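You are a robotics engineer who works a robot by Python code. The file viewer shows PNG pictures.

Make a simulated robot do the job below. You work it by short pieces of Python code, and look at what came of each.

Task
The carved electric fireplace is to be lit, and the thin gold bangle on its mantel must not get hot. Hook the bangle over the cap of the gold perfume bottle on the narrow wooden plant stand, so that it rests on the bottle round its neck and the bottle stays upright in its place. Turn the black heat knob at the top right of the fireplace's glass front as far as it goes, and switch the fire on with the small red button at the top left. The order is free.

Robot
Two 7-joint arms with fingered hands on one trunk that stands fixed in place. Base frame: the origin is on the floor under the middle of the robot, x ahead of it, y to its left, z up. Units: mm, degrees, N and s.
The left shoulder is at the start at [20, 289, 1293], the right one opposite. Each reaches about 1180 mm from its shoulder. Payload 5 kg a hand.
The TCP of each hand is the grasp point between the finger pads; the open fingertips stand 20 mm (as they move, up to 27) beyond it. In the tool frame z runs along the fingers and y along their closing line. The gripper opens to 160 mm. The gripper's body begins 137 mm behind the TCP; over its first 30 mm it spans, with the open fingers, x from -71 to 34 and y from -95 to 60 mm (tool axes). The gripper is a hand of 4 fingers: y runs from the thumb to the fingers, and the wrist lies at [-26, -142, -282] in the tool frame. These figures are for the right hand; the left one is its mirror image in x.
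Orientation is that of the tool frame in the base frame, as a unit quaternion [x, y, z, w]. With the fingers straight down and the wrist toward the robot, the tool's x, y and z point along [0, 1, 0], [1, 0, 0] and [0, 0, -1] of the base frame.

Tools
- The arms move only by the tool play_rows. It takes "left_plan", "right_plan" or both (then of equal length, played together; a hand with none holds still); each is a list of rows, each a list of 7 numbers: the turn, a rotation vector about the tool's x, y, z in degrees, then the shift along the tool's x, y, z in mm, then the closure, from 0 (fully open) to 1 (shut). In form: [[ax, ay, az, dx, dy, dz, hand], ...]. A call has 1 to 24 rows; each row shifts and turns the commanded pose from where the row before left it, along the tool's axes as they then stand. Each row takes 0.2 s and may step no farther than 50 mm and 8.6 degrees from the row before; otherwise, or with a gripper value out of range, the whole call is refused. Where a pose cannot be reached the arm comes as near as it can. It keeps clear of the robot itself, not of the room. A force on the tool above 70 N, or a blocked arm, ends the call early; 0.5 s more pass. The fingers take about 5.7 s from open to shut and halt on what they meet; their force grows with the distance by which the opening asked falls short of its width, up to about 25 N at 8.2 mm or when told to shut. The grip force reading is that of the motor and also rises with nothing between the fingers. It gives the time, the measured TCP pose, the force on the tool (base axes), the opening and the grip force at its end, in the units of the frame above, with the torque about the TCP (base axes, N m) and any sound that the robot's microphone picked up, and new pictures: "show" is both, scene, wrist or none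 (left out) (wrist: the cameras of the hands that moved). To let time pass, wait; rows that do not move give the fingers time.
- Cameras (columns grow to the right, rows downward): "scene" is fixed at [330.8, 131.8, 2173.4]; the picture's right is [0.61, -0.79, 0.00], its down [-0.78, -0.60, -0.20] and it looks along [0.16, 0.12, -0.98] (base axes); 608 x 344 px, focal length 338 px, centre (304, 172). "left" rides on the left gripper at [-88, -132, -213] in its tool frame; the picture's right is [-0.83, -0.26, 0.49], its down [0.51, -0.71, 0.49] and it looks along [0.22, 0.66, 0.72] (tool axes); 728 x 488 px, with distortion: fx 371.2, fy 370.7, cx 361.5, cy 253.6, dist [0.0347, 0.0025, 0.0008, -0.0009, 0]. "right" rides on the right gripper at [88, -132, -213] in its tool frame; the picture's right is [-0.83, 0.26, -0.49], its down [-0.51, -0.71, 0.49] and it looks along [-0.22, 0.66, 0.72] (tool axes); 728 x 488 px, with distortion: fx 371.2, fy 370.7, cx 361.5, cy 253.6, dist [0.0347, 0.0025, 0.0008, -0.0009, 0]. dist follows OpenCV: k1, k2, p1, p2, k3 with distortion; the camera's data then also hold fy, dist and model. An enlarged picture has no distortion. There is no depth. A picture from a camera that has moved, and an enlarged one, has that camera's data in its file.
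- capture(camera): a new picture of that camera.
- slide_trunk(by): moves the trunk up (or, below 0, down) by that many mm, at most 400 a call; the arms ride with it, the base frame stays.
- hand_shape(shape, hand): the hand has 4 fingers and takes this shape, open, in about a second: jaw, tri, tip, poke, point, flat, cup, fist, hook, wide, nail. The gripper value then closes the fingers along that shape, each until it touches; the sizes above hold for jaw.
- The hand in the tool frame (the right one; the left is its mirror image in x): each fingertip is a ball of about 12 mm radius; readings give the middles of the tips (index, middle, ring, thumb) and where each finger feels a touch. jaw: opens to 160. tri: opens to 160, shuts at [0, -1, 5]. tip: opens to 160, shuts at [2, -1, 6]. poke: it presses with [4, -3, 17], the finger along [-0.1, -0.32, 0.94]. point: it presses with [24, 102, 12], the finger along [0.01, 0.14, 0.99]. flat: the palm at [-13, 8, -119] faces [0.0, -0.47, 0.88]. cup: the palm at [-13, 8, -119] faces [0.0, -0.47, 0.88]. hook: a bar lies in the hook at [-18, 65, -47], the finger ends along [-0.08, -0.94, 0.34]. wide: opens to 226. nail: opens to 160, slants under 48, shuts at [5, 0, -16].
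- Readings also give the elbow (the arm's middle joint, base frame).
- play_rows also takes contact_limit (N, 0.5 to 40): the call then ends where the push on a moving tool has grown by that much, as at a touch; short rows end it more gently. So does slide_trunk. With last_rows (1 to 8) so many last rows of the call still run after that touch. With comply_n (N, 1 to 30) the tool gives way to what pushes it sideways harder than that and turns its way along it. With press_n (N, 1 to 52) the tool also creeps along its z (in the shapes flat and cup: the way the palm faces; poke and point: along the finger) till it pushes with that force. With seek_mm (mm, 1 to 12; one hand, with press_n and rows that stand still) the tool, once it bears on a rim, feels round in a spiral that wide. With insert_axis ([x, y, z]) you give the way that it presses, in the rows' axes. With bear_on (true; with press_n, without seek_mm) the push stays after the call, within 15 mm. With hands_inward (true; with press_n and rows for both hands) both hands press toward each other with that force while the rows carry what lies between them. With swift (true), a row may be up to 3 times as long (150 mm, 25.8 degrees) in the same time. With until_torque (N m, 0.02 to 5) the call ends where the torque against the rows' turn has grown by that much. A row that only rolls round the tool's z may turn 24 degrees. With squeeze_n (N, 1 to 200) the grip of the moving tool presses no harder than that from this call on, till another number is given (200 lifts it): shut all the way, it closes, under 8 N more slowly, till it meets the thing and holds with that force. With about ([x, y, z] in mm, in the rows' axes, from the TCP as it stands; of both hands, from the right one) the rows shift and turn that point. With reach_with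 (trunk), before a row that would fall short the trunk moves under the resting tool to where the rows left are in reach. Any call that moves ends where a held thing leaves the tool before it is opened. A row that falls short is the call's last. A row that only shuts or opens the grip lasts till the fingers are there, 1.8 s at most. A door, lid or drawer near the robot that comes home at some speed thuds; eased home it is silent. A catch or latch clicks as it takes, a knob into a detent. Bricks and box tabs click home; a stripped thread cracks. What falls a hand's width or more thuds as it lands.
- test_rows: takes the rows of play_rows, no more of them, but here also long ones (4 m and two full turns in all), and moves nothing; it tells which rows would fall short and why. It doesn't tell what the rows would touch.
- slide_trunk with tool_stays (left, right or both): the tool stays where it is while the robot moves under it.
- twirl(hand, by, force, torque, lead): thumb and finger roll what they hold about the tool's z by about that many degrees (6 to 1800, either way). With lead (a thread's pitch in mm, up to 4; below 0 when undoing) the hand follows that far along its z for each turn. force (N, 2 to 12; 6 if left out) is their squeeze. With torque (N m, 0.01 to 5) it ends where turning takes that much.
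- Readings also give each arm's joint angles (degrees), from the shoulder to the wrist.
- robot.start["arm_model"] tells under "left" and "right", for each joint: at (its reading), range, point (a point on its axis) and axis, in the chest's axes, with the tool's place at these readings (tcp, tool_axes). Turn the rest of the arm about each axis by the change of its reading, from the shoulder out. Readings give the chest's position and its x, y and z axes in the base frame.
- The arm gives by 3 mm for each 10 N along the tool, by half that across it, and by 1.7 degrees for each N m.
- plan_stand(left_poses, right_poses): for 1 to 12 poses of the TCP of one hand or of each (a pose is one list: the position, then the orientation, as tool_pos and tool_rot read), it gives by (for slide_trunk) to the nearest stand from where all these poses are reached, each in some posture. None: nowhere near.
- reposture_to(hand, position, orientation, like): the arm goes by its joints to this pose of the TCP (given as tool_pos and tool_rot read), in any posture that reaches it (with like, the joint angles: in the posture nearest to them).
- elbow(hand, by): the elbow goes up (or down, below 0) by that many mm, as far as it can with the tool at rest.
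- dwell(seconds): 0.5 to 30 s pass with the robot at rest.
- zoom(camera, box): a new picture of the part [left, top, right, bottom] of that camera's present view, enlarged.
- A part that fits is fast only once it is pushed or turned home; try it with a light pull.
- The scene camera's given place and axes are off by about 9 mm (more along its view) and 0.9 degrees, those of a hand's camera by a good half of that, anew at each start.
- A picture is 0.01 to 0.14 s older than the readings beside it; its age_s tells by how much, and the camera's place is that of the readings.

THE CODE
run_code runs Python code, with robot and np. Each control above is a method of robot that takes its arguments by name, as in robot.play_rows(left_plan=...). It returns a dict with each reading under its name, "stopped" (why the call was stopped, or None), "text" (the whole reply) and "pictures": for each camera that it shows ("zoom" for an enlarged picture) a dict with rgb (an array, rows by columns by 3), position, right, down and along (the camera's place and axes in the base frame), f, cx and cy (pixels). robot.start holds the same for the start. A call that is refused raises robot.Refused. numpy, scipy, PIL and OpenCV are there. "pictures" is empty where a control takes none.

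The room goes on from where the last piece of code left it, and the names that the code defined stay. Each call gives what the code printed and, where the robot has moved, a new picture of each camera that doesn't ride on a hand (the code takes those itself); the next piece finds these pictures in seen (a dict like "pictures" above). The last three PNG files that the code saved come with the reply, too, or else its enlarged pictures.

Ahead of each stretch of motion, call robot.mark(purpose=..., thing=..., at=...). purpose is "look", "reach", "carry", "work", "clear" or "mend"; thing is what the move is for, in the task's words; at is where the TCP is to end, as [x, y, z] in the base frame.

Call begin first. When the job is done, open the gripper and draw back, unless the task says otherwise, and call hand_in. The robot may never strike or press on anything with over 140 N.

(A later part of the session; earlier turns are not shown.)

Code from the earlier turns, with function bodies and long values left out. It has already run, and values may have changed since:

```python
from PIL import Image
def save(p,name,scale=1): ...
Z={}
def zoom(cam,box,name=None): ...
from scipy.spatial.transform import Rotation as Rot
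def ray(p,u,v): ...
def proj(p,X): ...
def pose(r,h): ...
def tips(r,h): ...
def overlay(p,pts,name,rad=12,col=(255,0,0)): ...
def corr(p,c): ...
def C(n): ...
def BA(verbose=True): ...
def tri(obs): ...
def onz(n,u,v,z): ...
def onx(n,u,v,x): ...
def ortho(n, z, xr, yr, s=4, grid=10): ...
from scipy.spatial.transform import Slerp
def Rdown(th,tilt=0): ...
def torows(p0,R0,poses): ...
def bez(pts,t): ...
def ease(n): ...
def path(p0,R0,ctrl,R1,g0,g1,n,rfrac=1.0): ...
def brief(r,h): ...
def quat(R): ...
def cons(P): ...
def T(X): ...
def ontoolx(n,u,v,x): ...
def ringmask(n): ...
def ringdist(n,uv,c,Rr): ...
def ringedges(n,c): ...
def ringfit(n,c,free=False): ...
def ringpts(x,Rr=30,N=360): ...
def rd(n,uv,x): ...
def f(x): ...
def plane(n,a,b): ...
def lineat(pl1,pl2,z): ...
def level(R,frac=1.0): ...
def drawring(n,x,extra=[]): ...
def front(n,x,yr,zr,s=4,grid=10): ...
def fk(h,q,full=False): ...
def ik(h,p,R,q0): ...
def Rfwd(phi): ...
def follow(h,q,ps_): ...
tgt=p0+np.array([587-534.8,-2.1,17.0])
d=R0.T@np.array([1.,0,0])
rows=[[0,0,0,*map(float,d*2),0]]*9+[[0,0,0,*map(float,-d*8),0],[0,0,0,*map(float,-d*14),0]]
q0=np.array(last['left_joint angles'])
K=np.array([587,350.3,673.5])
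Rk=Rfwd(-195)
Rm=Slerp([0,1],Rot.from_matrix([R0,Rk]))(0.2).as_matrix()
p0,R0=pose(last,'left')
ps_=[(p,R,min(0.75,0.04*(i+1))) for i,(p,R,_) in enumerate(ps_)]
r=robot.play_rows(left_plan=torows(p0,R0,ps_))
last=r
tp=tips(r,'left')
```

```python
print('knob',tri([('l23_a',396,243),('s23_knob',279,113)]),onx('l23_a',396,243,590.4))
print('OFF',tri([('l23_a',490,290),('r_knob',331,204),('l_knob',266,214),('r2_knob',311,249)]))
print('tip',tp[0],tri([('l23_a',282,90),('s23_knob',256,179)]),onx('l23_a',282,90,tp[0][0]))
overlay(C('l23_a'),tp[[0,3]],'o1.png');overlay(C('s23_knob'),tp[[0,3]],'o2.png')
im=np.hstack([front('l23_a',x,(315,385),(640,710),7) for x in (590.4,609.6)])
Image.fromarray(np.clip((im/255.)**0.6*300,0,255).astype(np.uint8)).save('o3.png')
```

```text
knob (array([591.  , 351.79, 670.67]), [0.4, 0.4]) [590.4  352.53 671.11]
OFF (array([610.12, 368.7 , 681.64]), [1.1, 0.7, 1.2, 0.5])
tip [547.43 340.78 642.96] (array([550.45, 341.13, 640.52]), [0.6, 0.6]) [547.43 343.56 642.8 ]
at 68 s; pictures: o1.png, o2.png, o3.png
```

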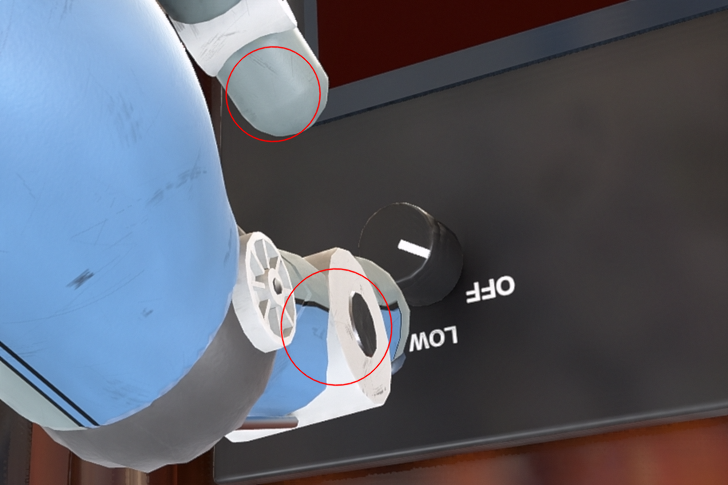

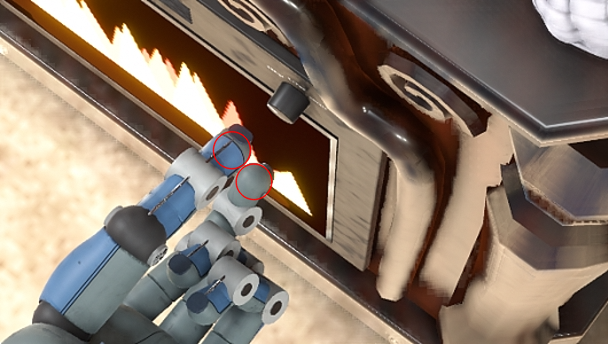

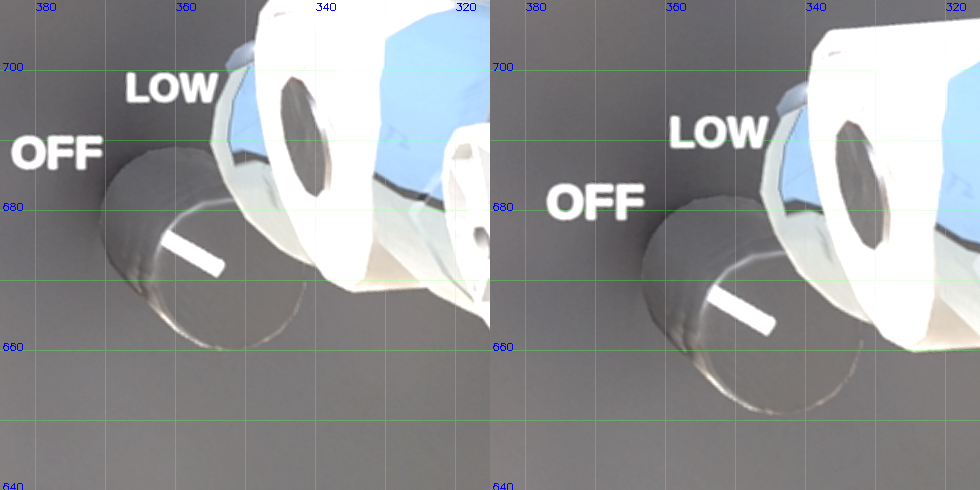

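```python
p0,R0=pose(last,'left')
tgt=p0+np.array([38,1.7,-2.0])
ps_=path(p0,R0,[tgt-[20,0,0],tgt],Rk,0.75,0.81,5)
r=robot.play_rows(left_plan=torows(p0,R0,ps_));print(r['stopped'],r['left_tool_pos'],r.get('left_touch'))
r=robot.play_rows(left_plan=[[0,0,0,0,0,1.4,0.81]]*6,contact_limit=2.5);last=r;brief(r,'left');tp=tips(r,'left');print(tp)
p=zoom('left',[290,270,470,430],'l24_a')
p=zoom('scene',[280,145,330,180],'s24_knob')
```

```text
None [579.7, 350.1, 672.5] None
stopped: None t 72.5
   left_tool_pos [588.2, 350.2, 674.1]
   left_tool_rot [0.56, -0.432, 0.562, -0.429]
   left_ft_force [-1.7, -0.1, -0.2]
   left_moment [0.01, -0.02, 0.07]
   left_width 32.5
   left_grip_force 0.0
   left_shape tip
   left_fingertips [[-2.5, 27.1, 6.2], [14.5, -6.6, -73.1], [45.2, -11.1, -86.9], [-0.4, -29.2, 3.9]]
   left_touch [[-6.8, 29.2, 21.1], None, None, [-5.7, -33.7, 20.2]]
   left_joint angles [67.3, 49.3, 41.4, 109.2, -33.7, 59.1, 149.2]
   left_elbow [297.7, 613.0, 1150.8]
   left joints allow a turn about the tool's z of [180.0, -20.0]
   trunk travel left (down, up) [-295.0, 395.0]
   chest position [6.6, 1.9, 1292.7]
[[594.37 345.57 647.27]
 [515.04 338.27 684.25]
 [501.1  309.85 696.55]
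 [592.15 358.12 702.2 ]]
at 72 s; pictures: scene, l24_a.png, s24_knob.png
```

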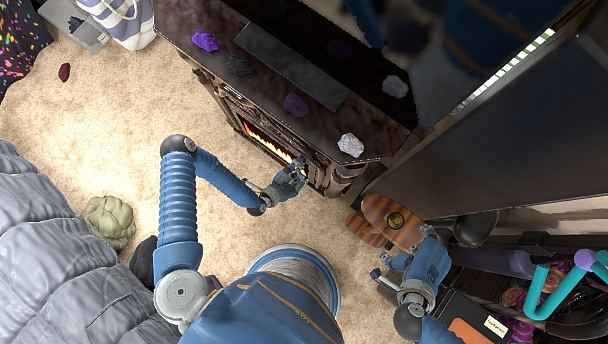

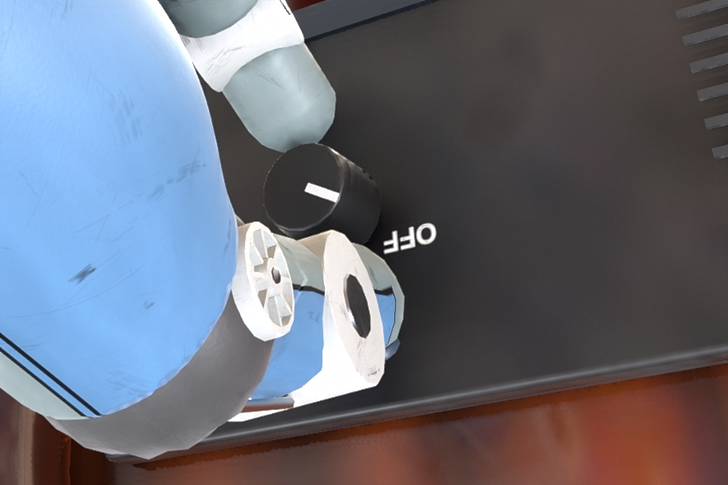

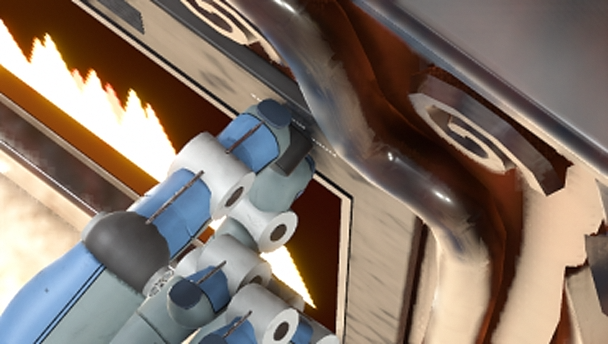

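```python
p0,R0=pose(last,'left')
kn=onx('l24_a',302,185,590.4);ix=onx('l24_a',290,104,tp[0][0]);mid=(tp[0]+tp[3])/2
off=(kn-ix)-(mid-tp[0]);print(kn,ix,tp[0],off)
d=R0.T@np.array([-0.9,*np.clip(off[1:],-2.5,2.5)])
r=robot.play_rows(left_plan=[[0,0,0,*map(float,d),0.81],[0,0,0,0,0,0,0.81],[0,0,0,0,0,0,0.92],[0,0,0,0,0,0,0.92],[0,0,0,0,0,0,0.92]],squeeze_n=15);last=r;brief(r,'left');tp=tips(r,'left');print(tp)
p=zoom('left',[290,270,470,430],'l25_a')
```

```text
[590.4  351.6  671.72] [594.37 346.73 647.08] [594.37 345.57 647.27] [-2.86 -1.41 -2.82]
stopped: None t 74.9
   left_tool_pos [588.6, 348.3, 673.8]
   left_tool_rot [0.56, -0.432, 0.563, -0.428]
   left_ft_force [0.0, -0.6, 2.6]
   left_mean force [-0.19, 0.37, 1.75]
   left_moment [0.02, -0.02, -0.01]
   left_width 23.5
   left_grip_force 14.8
   left_shape tip
   left_fingertips [[-3.3, 19.7, 5.5], [15.1, -4.3, -90.8], [44.4, -8.6, -103.4], [-0.5, -23.2, 4.1]]
   left_touch [[-3.3, 9.8, 6.1], None, None, [-1.5, -11.1, 3.7]]
   left_joint angles [67.0, 49.0, 41.5, 109.0, -33.8, 59.3, 149.3]
   left_elbow [297.4, 612.5, 1147.5]
   left joints allow a turn about the tool's z of [180.0, -20.0]
   trunk travel left (down, up) [-295.0, 395.0]
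   chest position [6.4, 1.7, 1292.7]
[[594.08 346.31 653.92]
 [497.71 335.49 681.89]
 [484.92 308.41 693.68]
 [592.75 354.8  696.07]]
at 75 s; pictures: scene, l25_a.png
```

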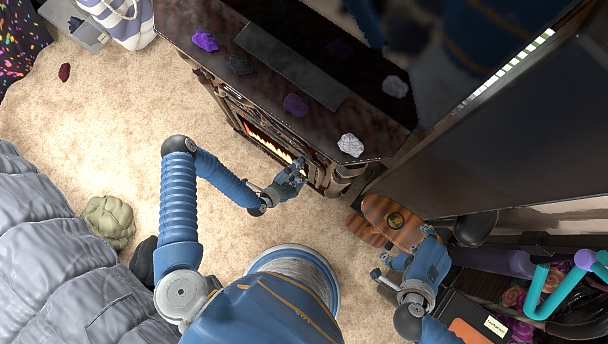

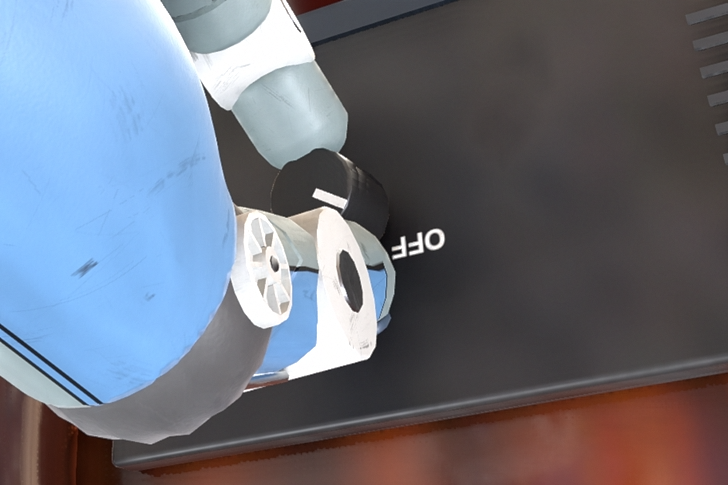

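```python
robot.mark(purpose='work',thing='black heat knob',at=[588,350,673])
steps=[3,6]+[8]*12+[6,5,4,3,3,3,3]
rows=[[0,0,s_,0,0,0,0.92] for s_ in steps]
pA,RA=pose(last,'left')
r=robot.play_rows(left_plan=rows,about=[-2.3,-0.9,5],until_torque=0.22);last=r;brief(r,'left');print(r['text'].split('\n')[-3:])
p0,R0=pose(last,'left');print('turned',np.degrees(Rot.from_matrix(RA.T@R0).as_rotvec()))
p=zoom('left',[290,270,470,430],'l26_a')
Z['l26']=robot.capture(camera='left')['pictures']['left'];save(Z['l26'],'l26.png')
```

```text
stopped: None t 79.7
   left_tool_pos [588.4, 351.5, 668.1]
   left_tool_rot [0.165, 0.686, 0.166, 0.689]
   left_ft_force [-1.8, -1.3, -0.2]
   left_moment [-0.09, -0.01, 0.01]
   left_width 21.3
   left_grip_force 15.2
   left_shape tip
   left_fingertips [[-2.7, 20.5, 5.7], [14.8, -2.9, -93.3], [44.7, -7.7, -102.9], [-2.1, -22.4, 3.5]]
   left_touch [[-2.7, 11.4, 5.8], None, None, [-3.4, -11.6, 4.9]]
   left_joint angles [52.2, -6.0, -2.5, 63.6, 42.8, 115.7, 74.8]
   left_elbow [348.4, 242.2, 994.6]
   left joints allow a turn about the tool's z of [50.0, -140.0]
   trunk travel left (down, up) [-295.0, 395.0]
   chest position [7.4, -0.3, 1292.4]
['chest position: [7.4, -0.3, 1292.4]', 'chest axes: [[1.0, 0.0, -0.0057], [0.0, 1.0, 0.0005], [0.0057, -0.0005, 1.0]]', 'heard: click, click']
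turned [ -0.21  -0.59 132.18]
at 80 s; pictures: scene, l26_a.png, l26.png
```

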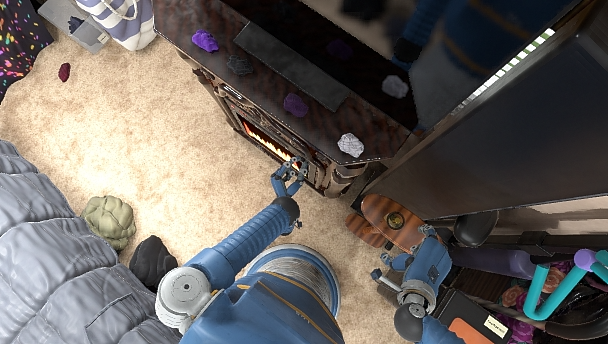

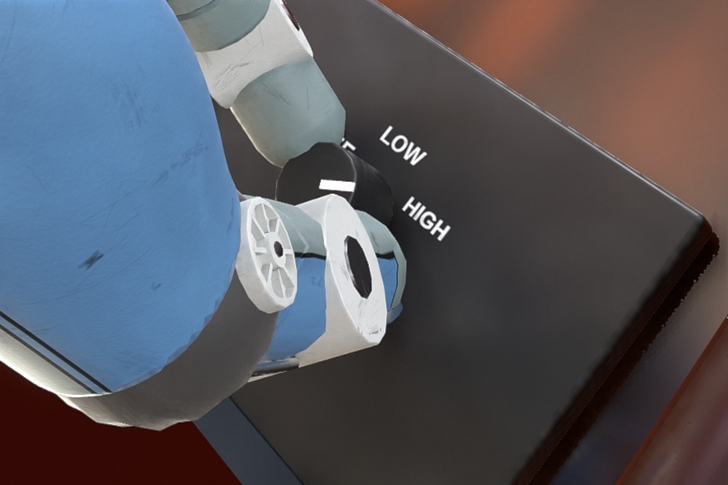

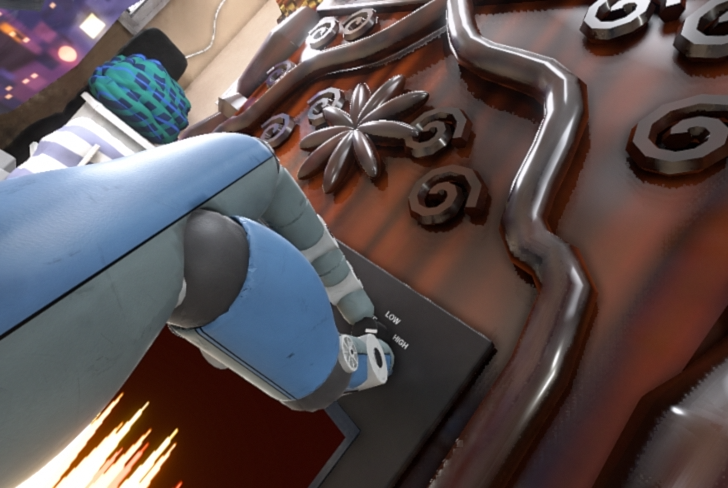

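```python
def pointer(n,box):
    im=Z[n]['rgb'].astype(float).min(2);m=np.zeros_like(im,bool);m[box[1]:box[3],box[0]:box[2]]=True
    v,u=np.nonzero(m&(im>170));X=np.array([onx(n,a,b,590.4) for a,b in zip(u,v)])[:,1:]
    w,V=np.linalg.eigh(np.cov(X.T));e=V[:,1]*np.sign(V[1,1]);return np.degrees(np.arctan2(-e[0],e[1]))
print(pointer('l24_a',(300,178,342,206)),pointer('l26_a',(314,175,358,193)))
im=np.hstack([front('l26_a',x,(315,385),(640,710),7) for x in (590.4,609.6)])
Image.fromarray(np.clip((im/255.)**0.6*300,0,255).astype(np.uint8)).save('o3.png')
```

```text
-59.30962998661295 60.41314809877449
at 80 s; pictures: o3.png
```

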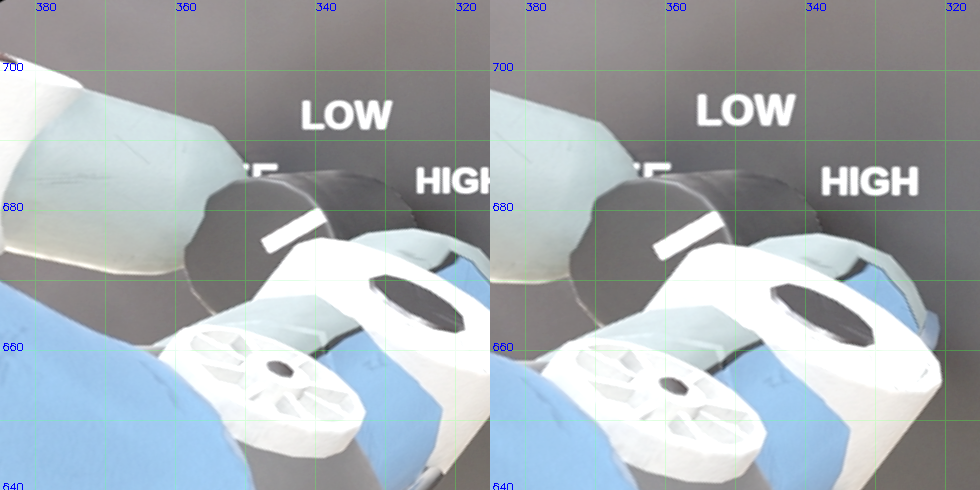

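```python
end=np.array([480,450,740.])
ps_=[(p0+[-0.3,0,0],R0,0.80),(p0+[-1,0,0],R0,0.76),(p0+[-3,0,0],R0,0.72)]+path(p0+[-3,0,0],R0,[p0+[-90,0,0],end],Rfwd(-90),0.72,0.3,11)
rows=torows(p0,R0,ps_)
t=robot.test_rows(left_plan=rows)['text'];print(t)
if t.startswith('every'):
    robot.mark(purpose='clear',thing='black heat knob',at=[float(v) for v in end])
    r=robot.play_rows(left_plan=rows);last=r;brief(r,'left');print(r['text'].split('\n')[-1:])
    Z['l27']=robot.capture(camera='left')['pictures']['left'];save(Z['l27'],'l27.png')
    u,v=proj(C('l27'),[590,350,672])[0];print(u,v)
    p=zoom('left',[int(u-60),int(min(v-45,398)),int(u+60),int(min(v+45,488))],'l27_a')
    p=zoom('scene',[365,200,425,240],'s27_bottle')
```

```text
every row is in reach
left fingertips at the last pose, as now bent (base frame): [[486.0, 472.0, 743.0], [387.0, 449.0, 726.0], [377.0, 445.0, 696.0], [484.0, 429.0, 743.0]]
stopped: None t 84.7
   left_tool_pos [480.0, 451.1, 739.7]
   left_tool_rot [0.002, 0.707, -0.002, 0.707]
   left_ft_force [-0.7, -0.5, -0.5]
   left_moment [0.01, -0.02, -0.04]
   left_width 109.4
   left_grip_force 0.1
   left_shape tip
   left_fingertips [[-0.4, 67.8, 5.7], [16.2, -4.7, -74.4], [44.7, -11.4, -87.3], [0.8, -69.4, 5.0]]
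   left_joint angles [63.2, -9.5, -11.6, 100.6, 54.1, 108.9, 123.3]
   left_elbow [401.8, 224.2, 1061.3]
   left joints allow a turn about the tool's z of [50.0, -110.0]
   trunk travel left (down, up) [-295.0, 395.0]
   chest position [7.1, 0.1, 1292.1]
['chest axes: [[1.0, 0.0, -0.0054], [0.0, 1.0, 0.0002], [0.0054, -0.0002, 1.0]]']
386.53138558555975 537.0784303468436
at 85 s; pictures: scene, l27.png, l27_a.png, s27_bottle.png
```

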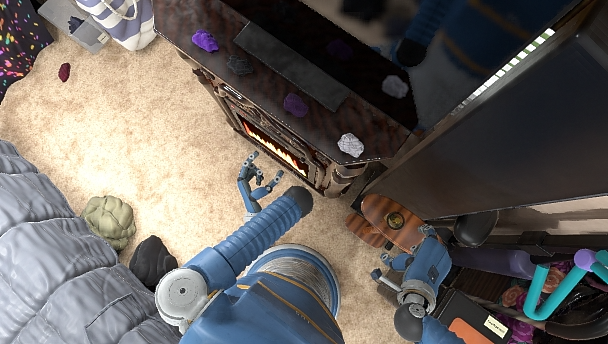

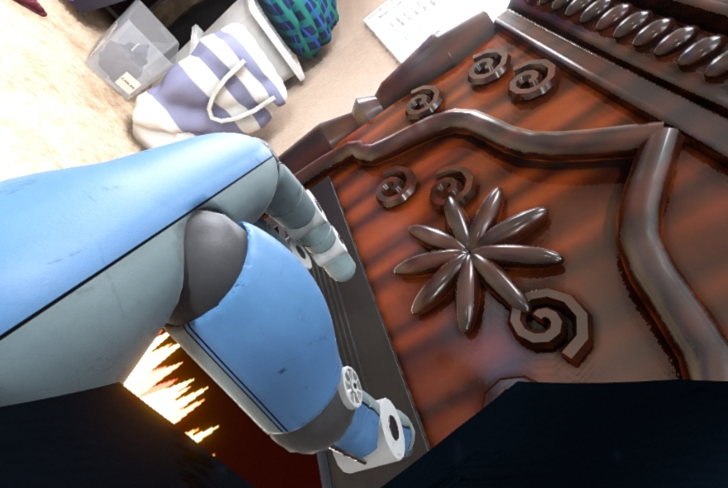

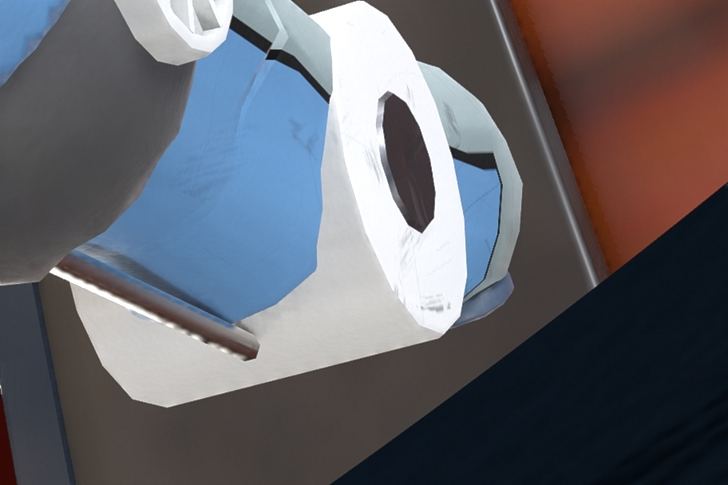

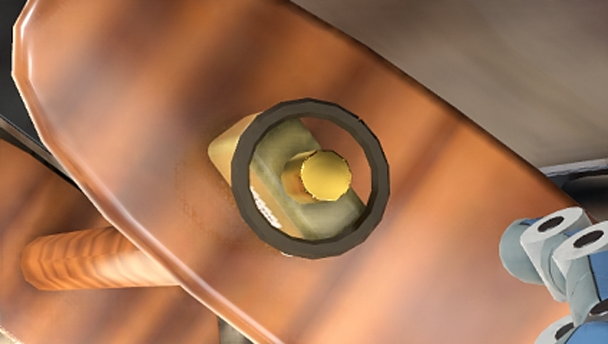

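```python
Z['r27']=robot.capture(camera='right')['pictures']['right'];save(Z['r27'],'r27.png');print(proj(C('r27'),[590,350,672]))
p=zoom('scene',[290,150,320,170],'s27_knob')
p=zoom('scene',[180,20,380,200],'s27_all')
print(last['text'])
```

```text
[[-69.45 407.91]]
time: 84.7
left_tool_pos: [480.0, 451.1, 739.7]
left_tool_rot: [0.002, 0.707, -0.002, 0.707]
left_ft_force: [-0.7, -0.5, -0.5]
left_moment: [0.01, -0.02, -0.04]
left_width: 109.4
left_grip_force: 0.1
left_shape: tip
left_fingertips: [[-0.4, 67.8, 5.7], [16.2, -4.7, -74.4], [44.7, -11.4, -87.3], [0.8, -69.4, 5.0]]
left_joint angles: [63.2, -9.5, -11.6, 100.6, 54.1, 108.9, 123.3]
left_elbow: [401.8, 224.2, 1061.3]
right_tool_pos: [500.8, -125.1, 1108.7]
right_tool_rot: [0.797, 0.589, 0.119, -0.063]
right_ft_force: [1.3, -0.7, -0.4]
right_moment: [-0.02, 0.0, -0.03]
right_width: 121.8
right_grip_force: 0.1
right_shape: nail
right_fingertips: [[0.3, 72.2, 6.9], [-16.3, -5.3, -74.3], [-45.3, -11.1, -87.2], [0.2, -73.2, 5.3]]
right_joint angles: [141.8, 36.5, 51.9, 144.8, 66.8, 64.7, -46.6]
right_elbow: [268.9, -530.3, 1577.0]
left joints allow a turn about the tool's z of: [50.0, -110.0]
trunk travel left (down, up): [-295.0, 395.0]
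chest position: [7.1, 0.1, 1292.1]
chest axes: [[1.0, 0.0, -0.0054], [0.0, 1.0, 0.0002], [0.0054, -0.0002, 1.0]]
at 85 s; pictures: r27.png, s27_knob.png, s27_all.png
```

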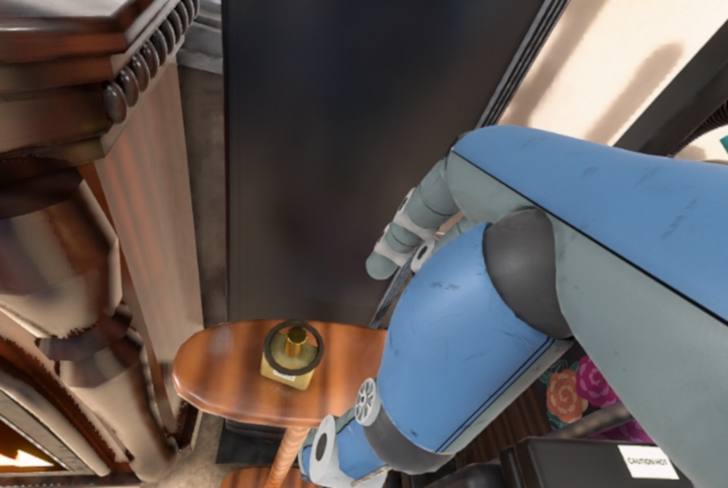

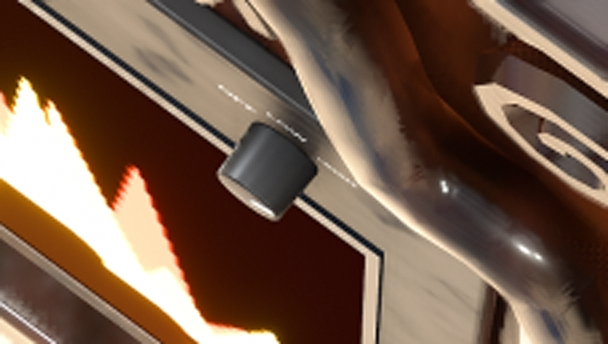

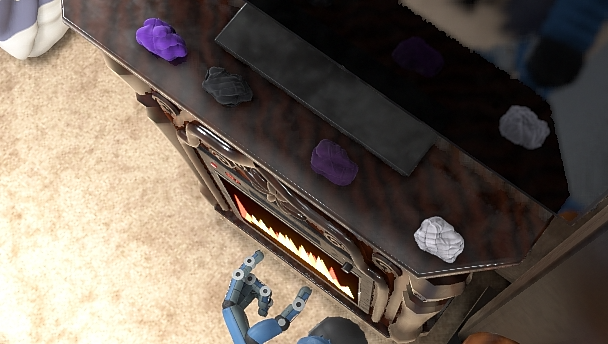

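Request:
hand_in()

```text
Handed in.
```

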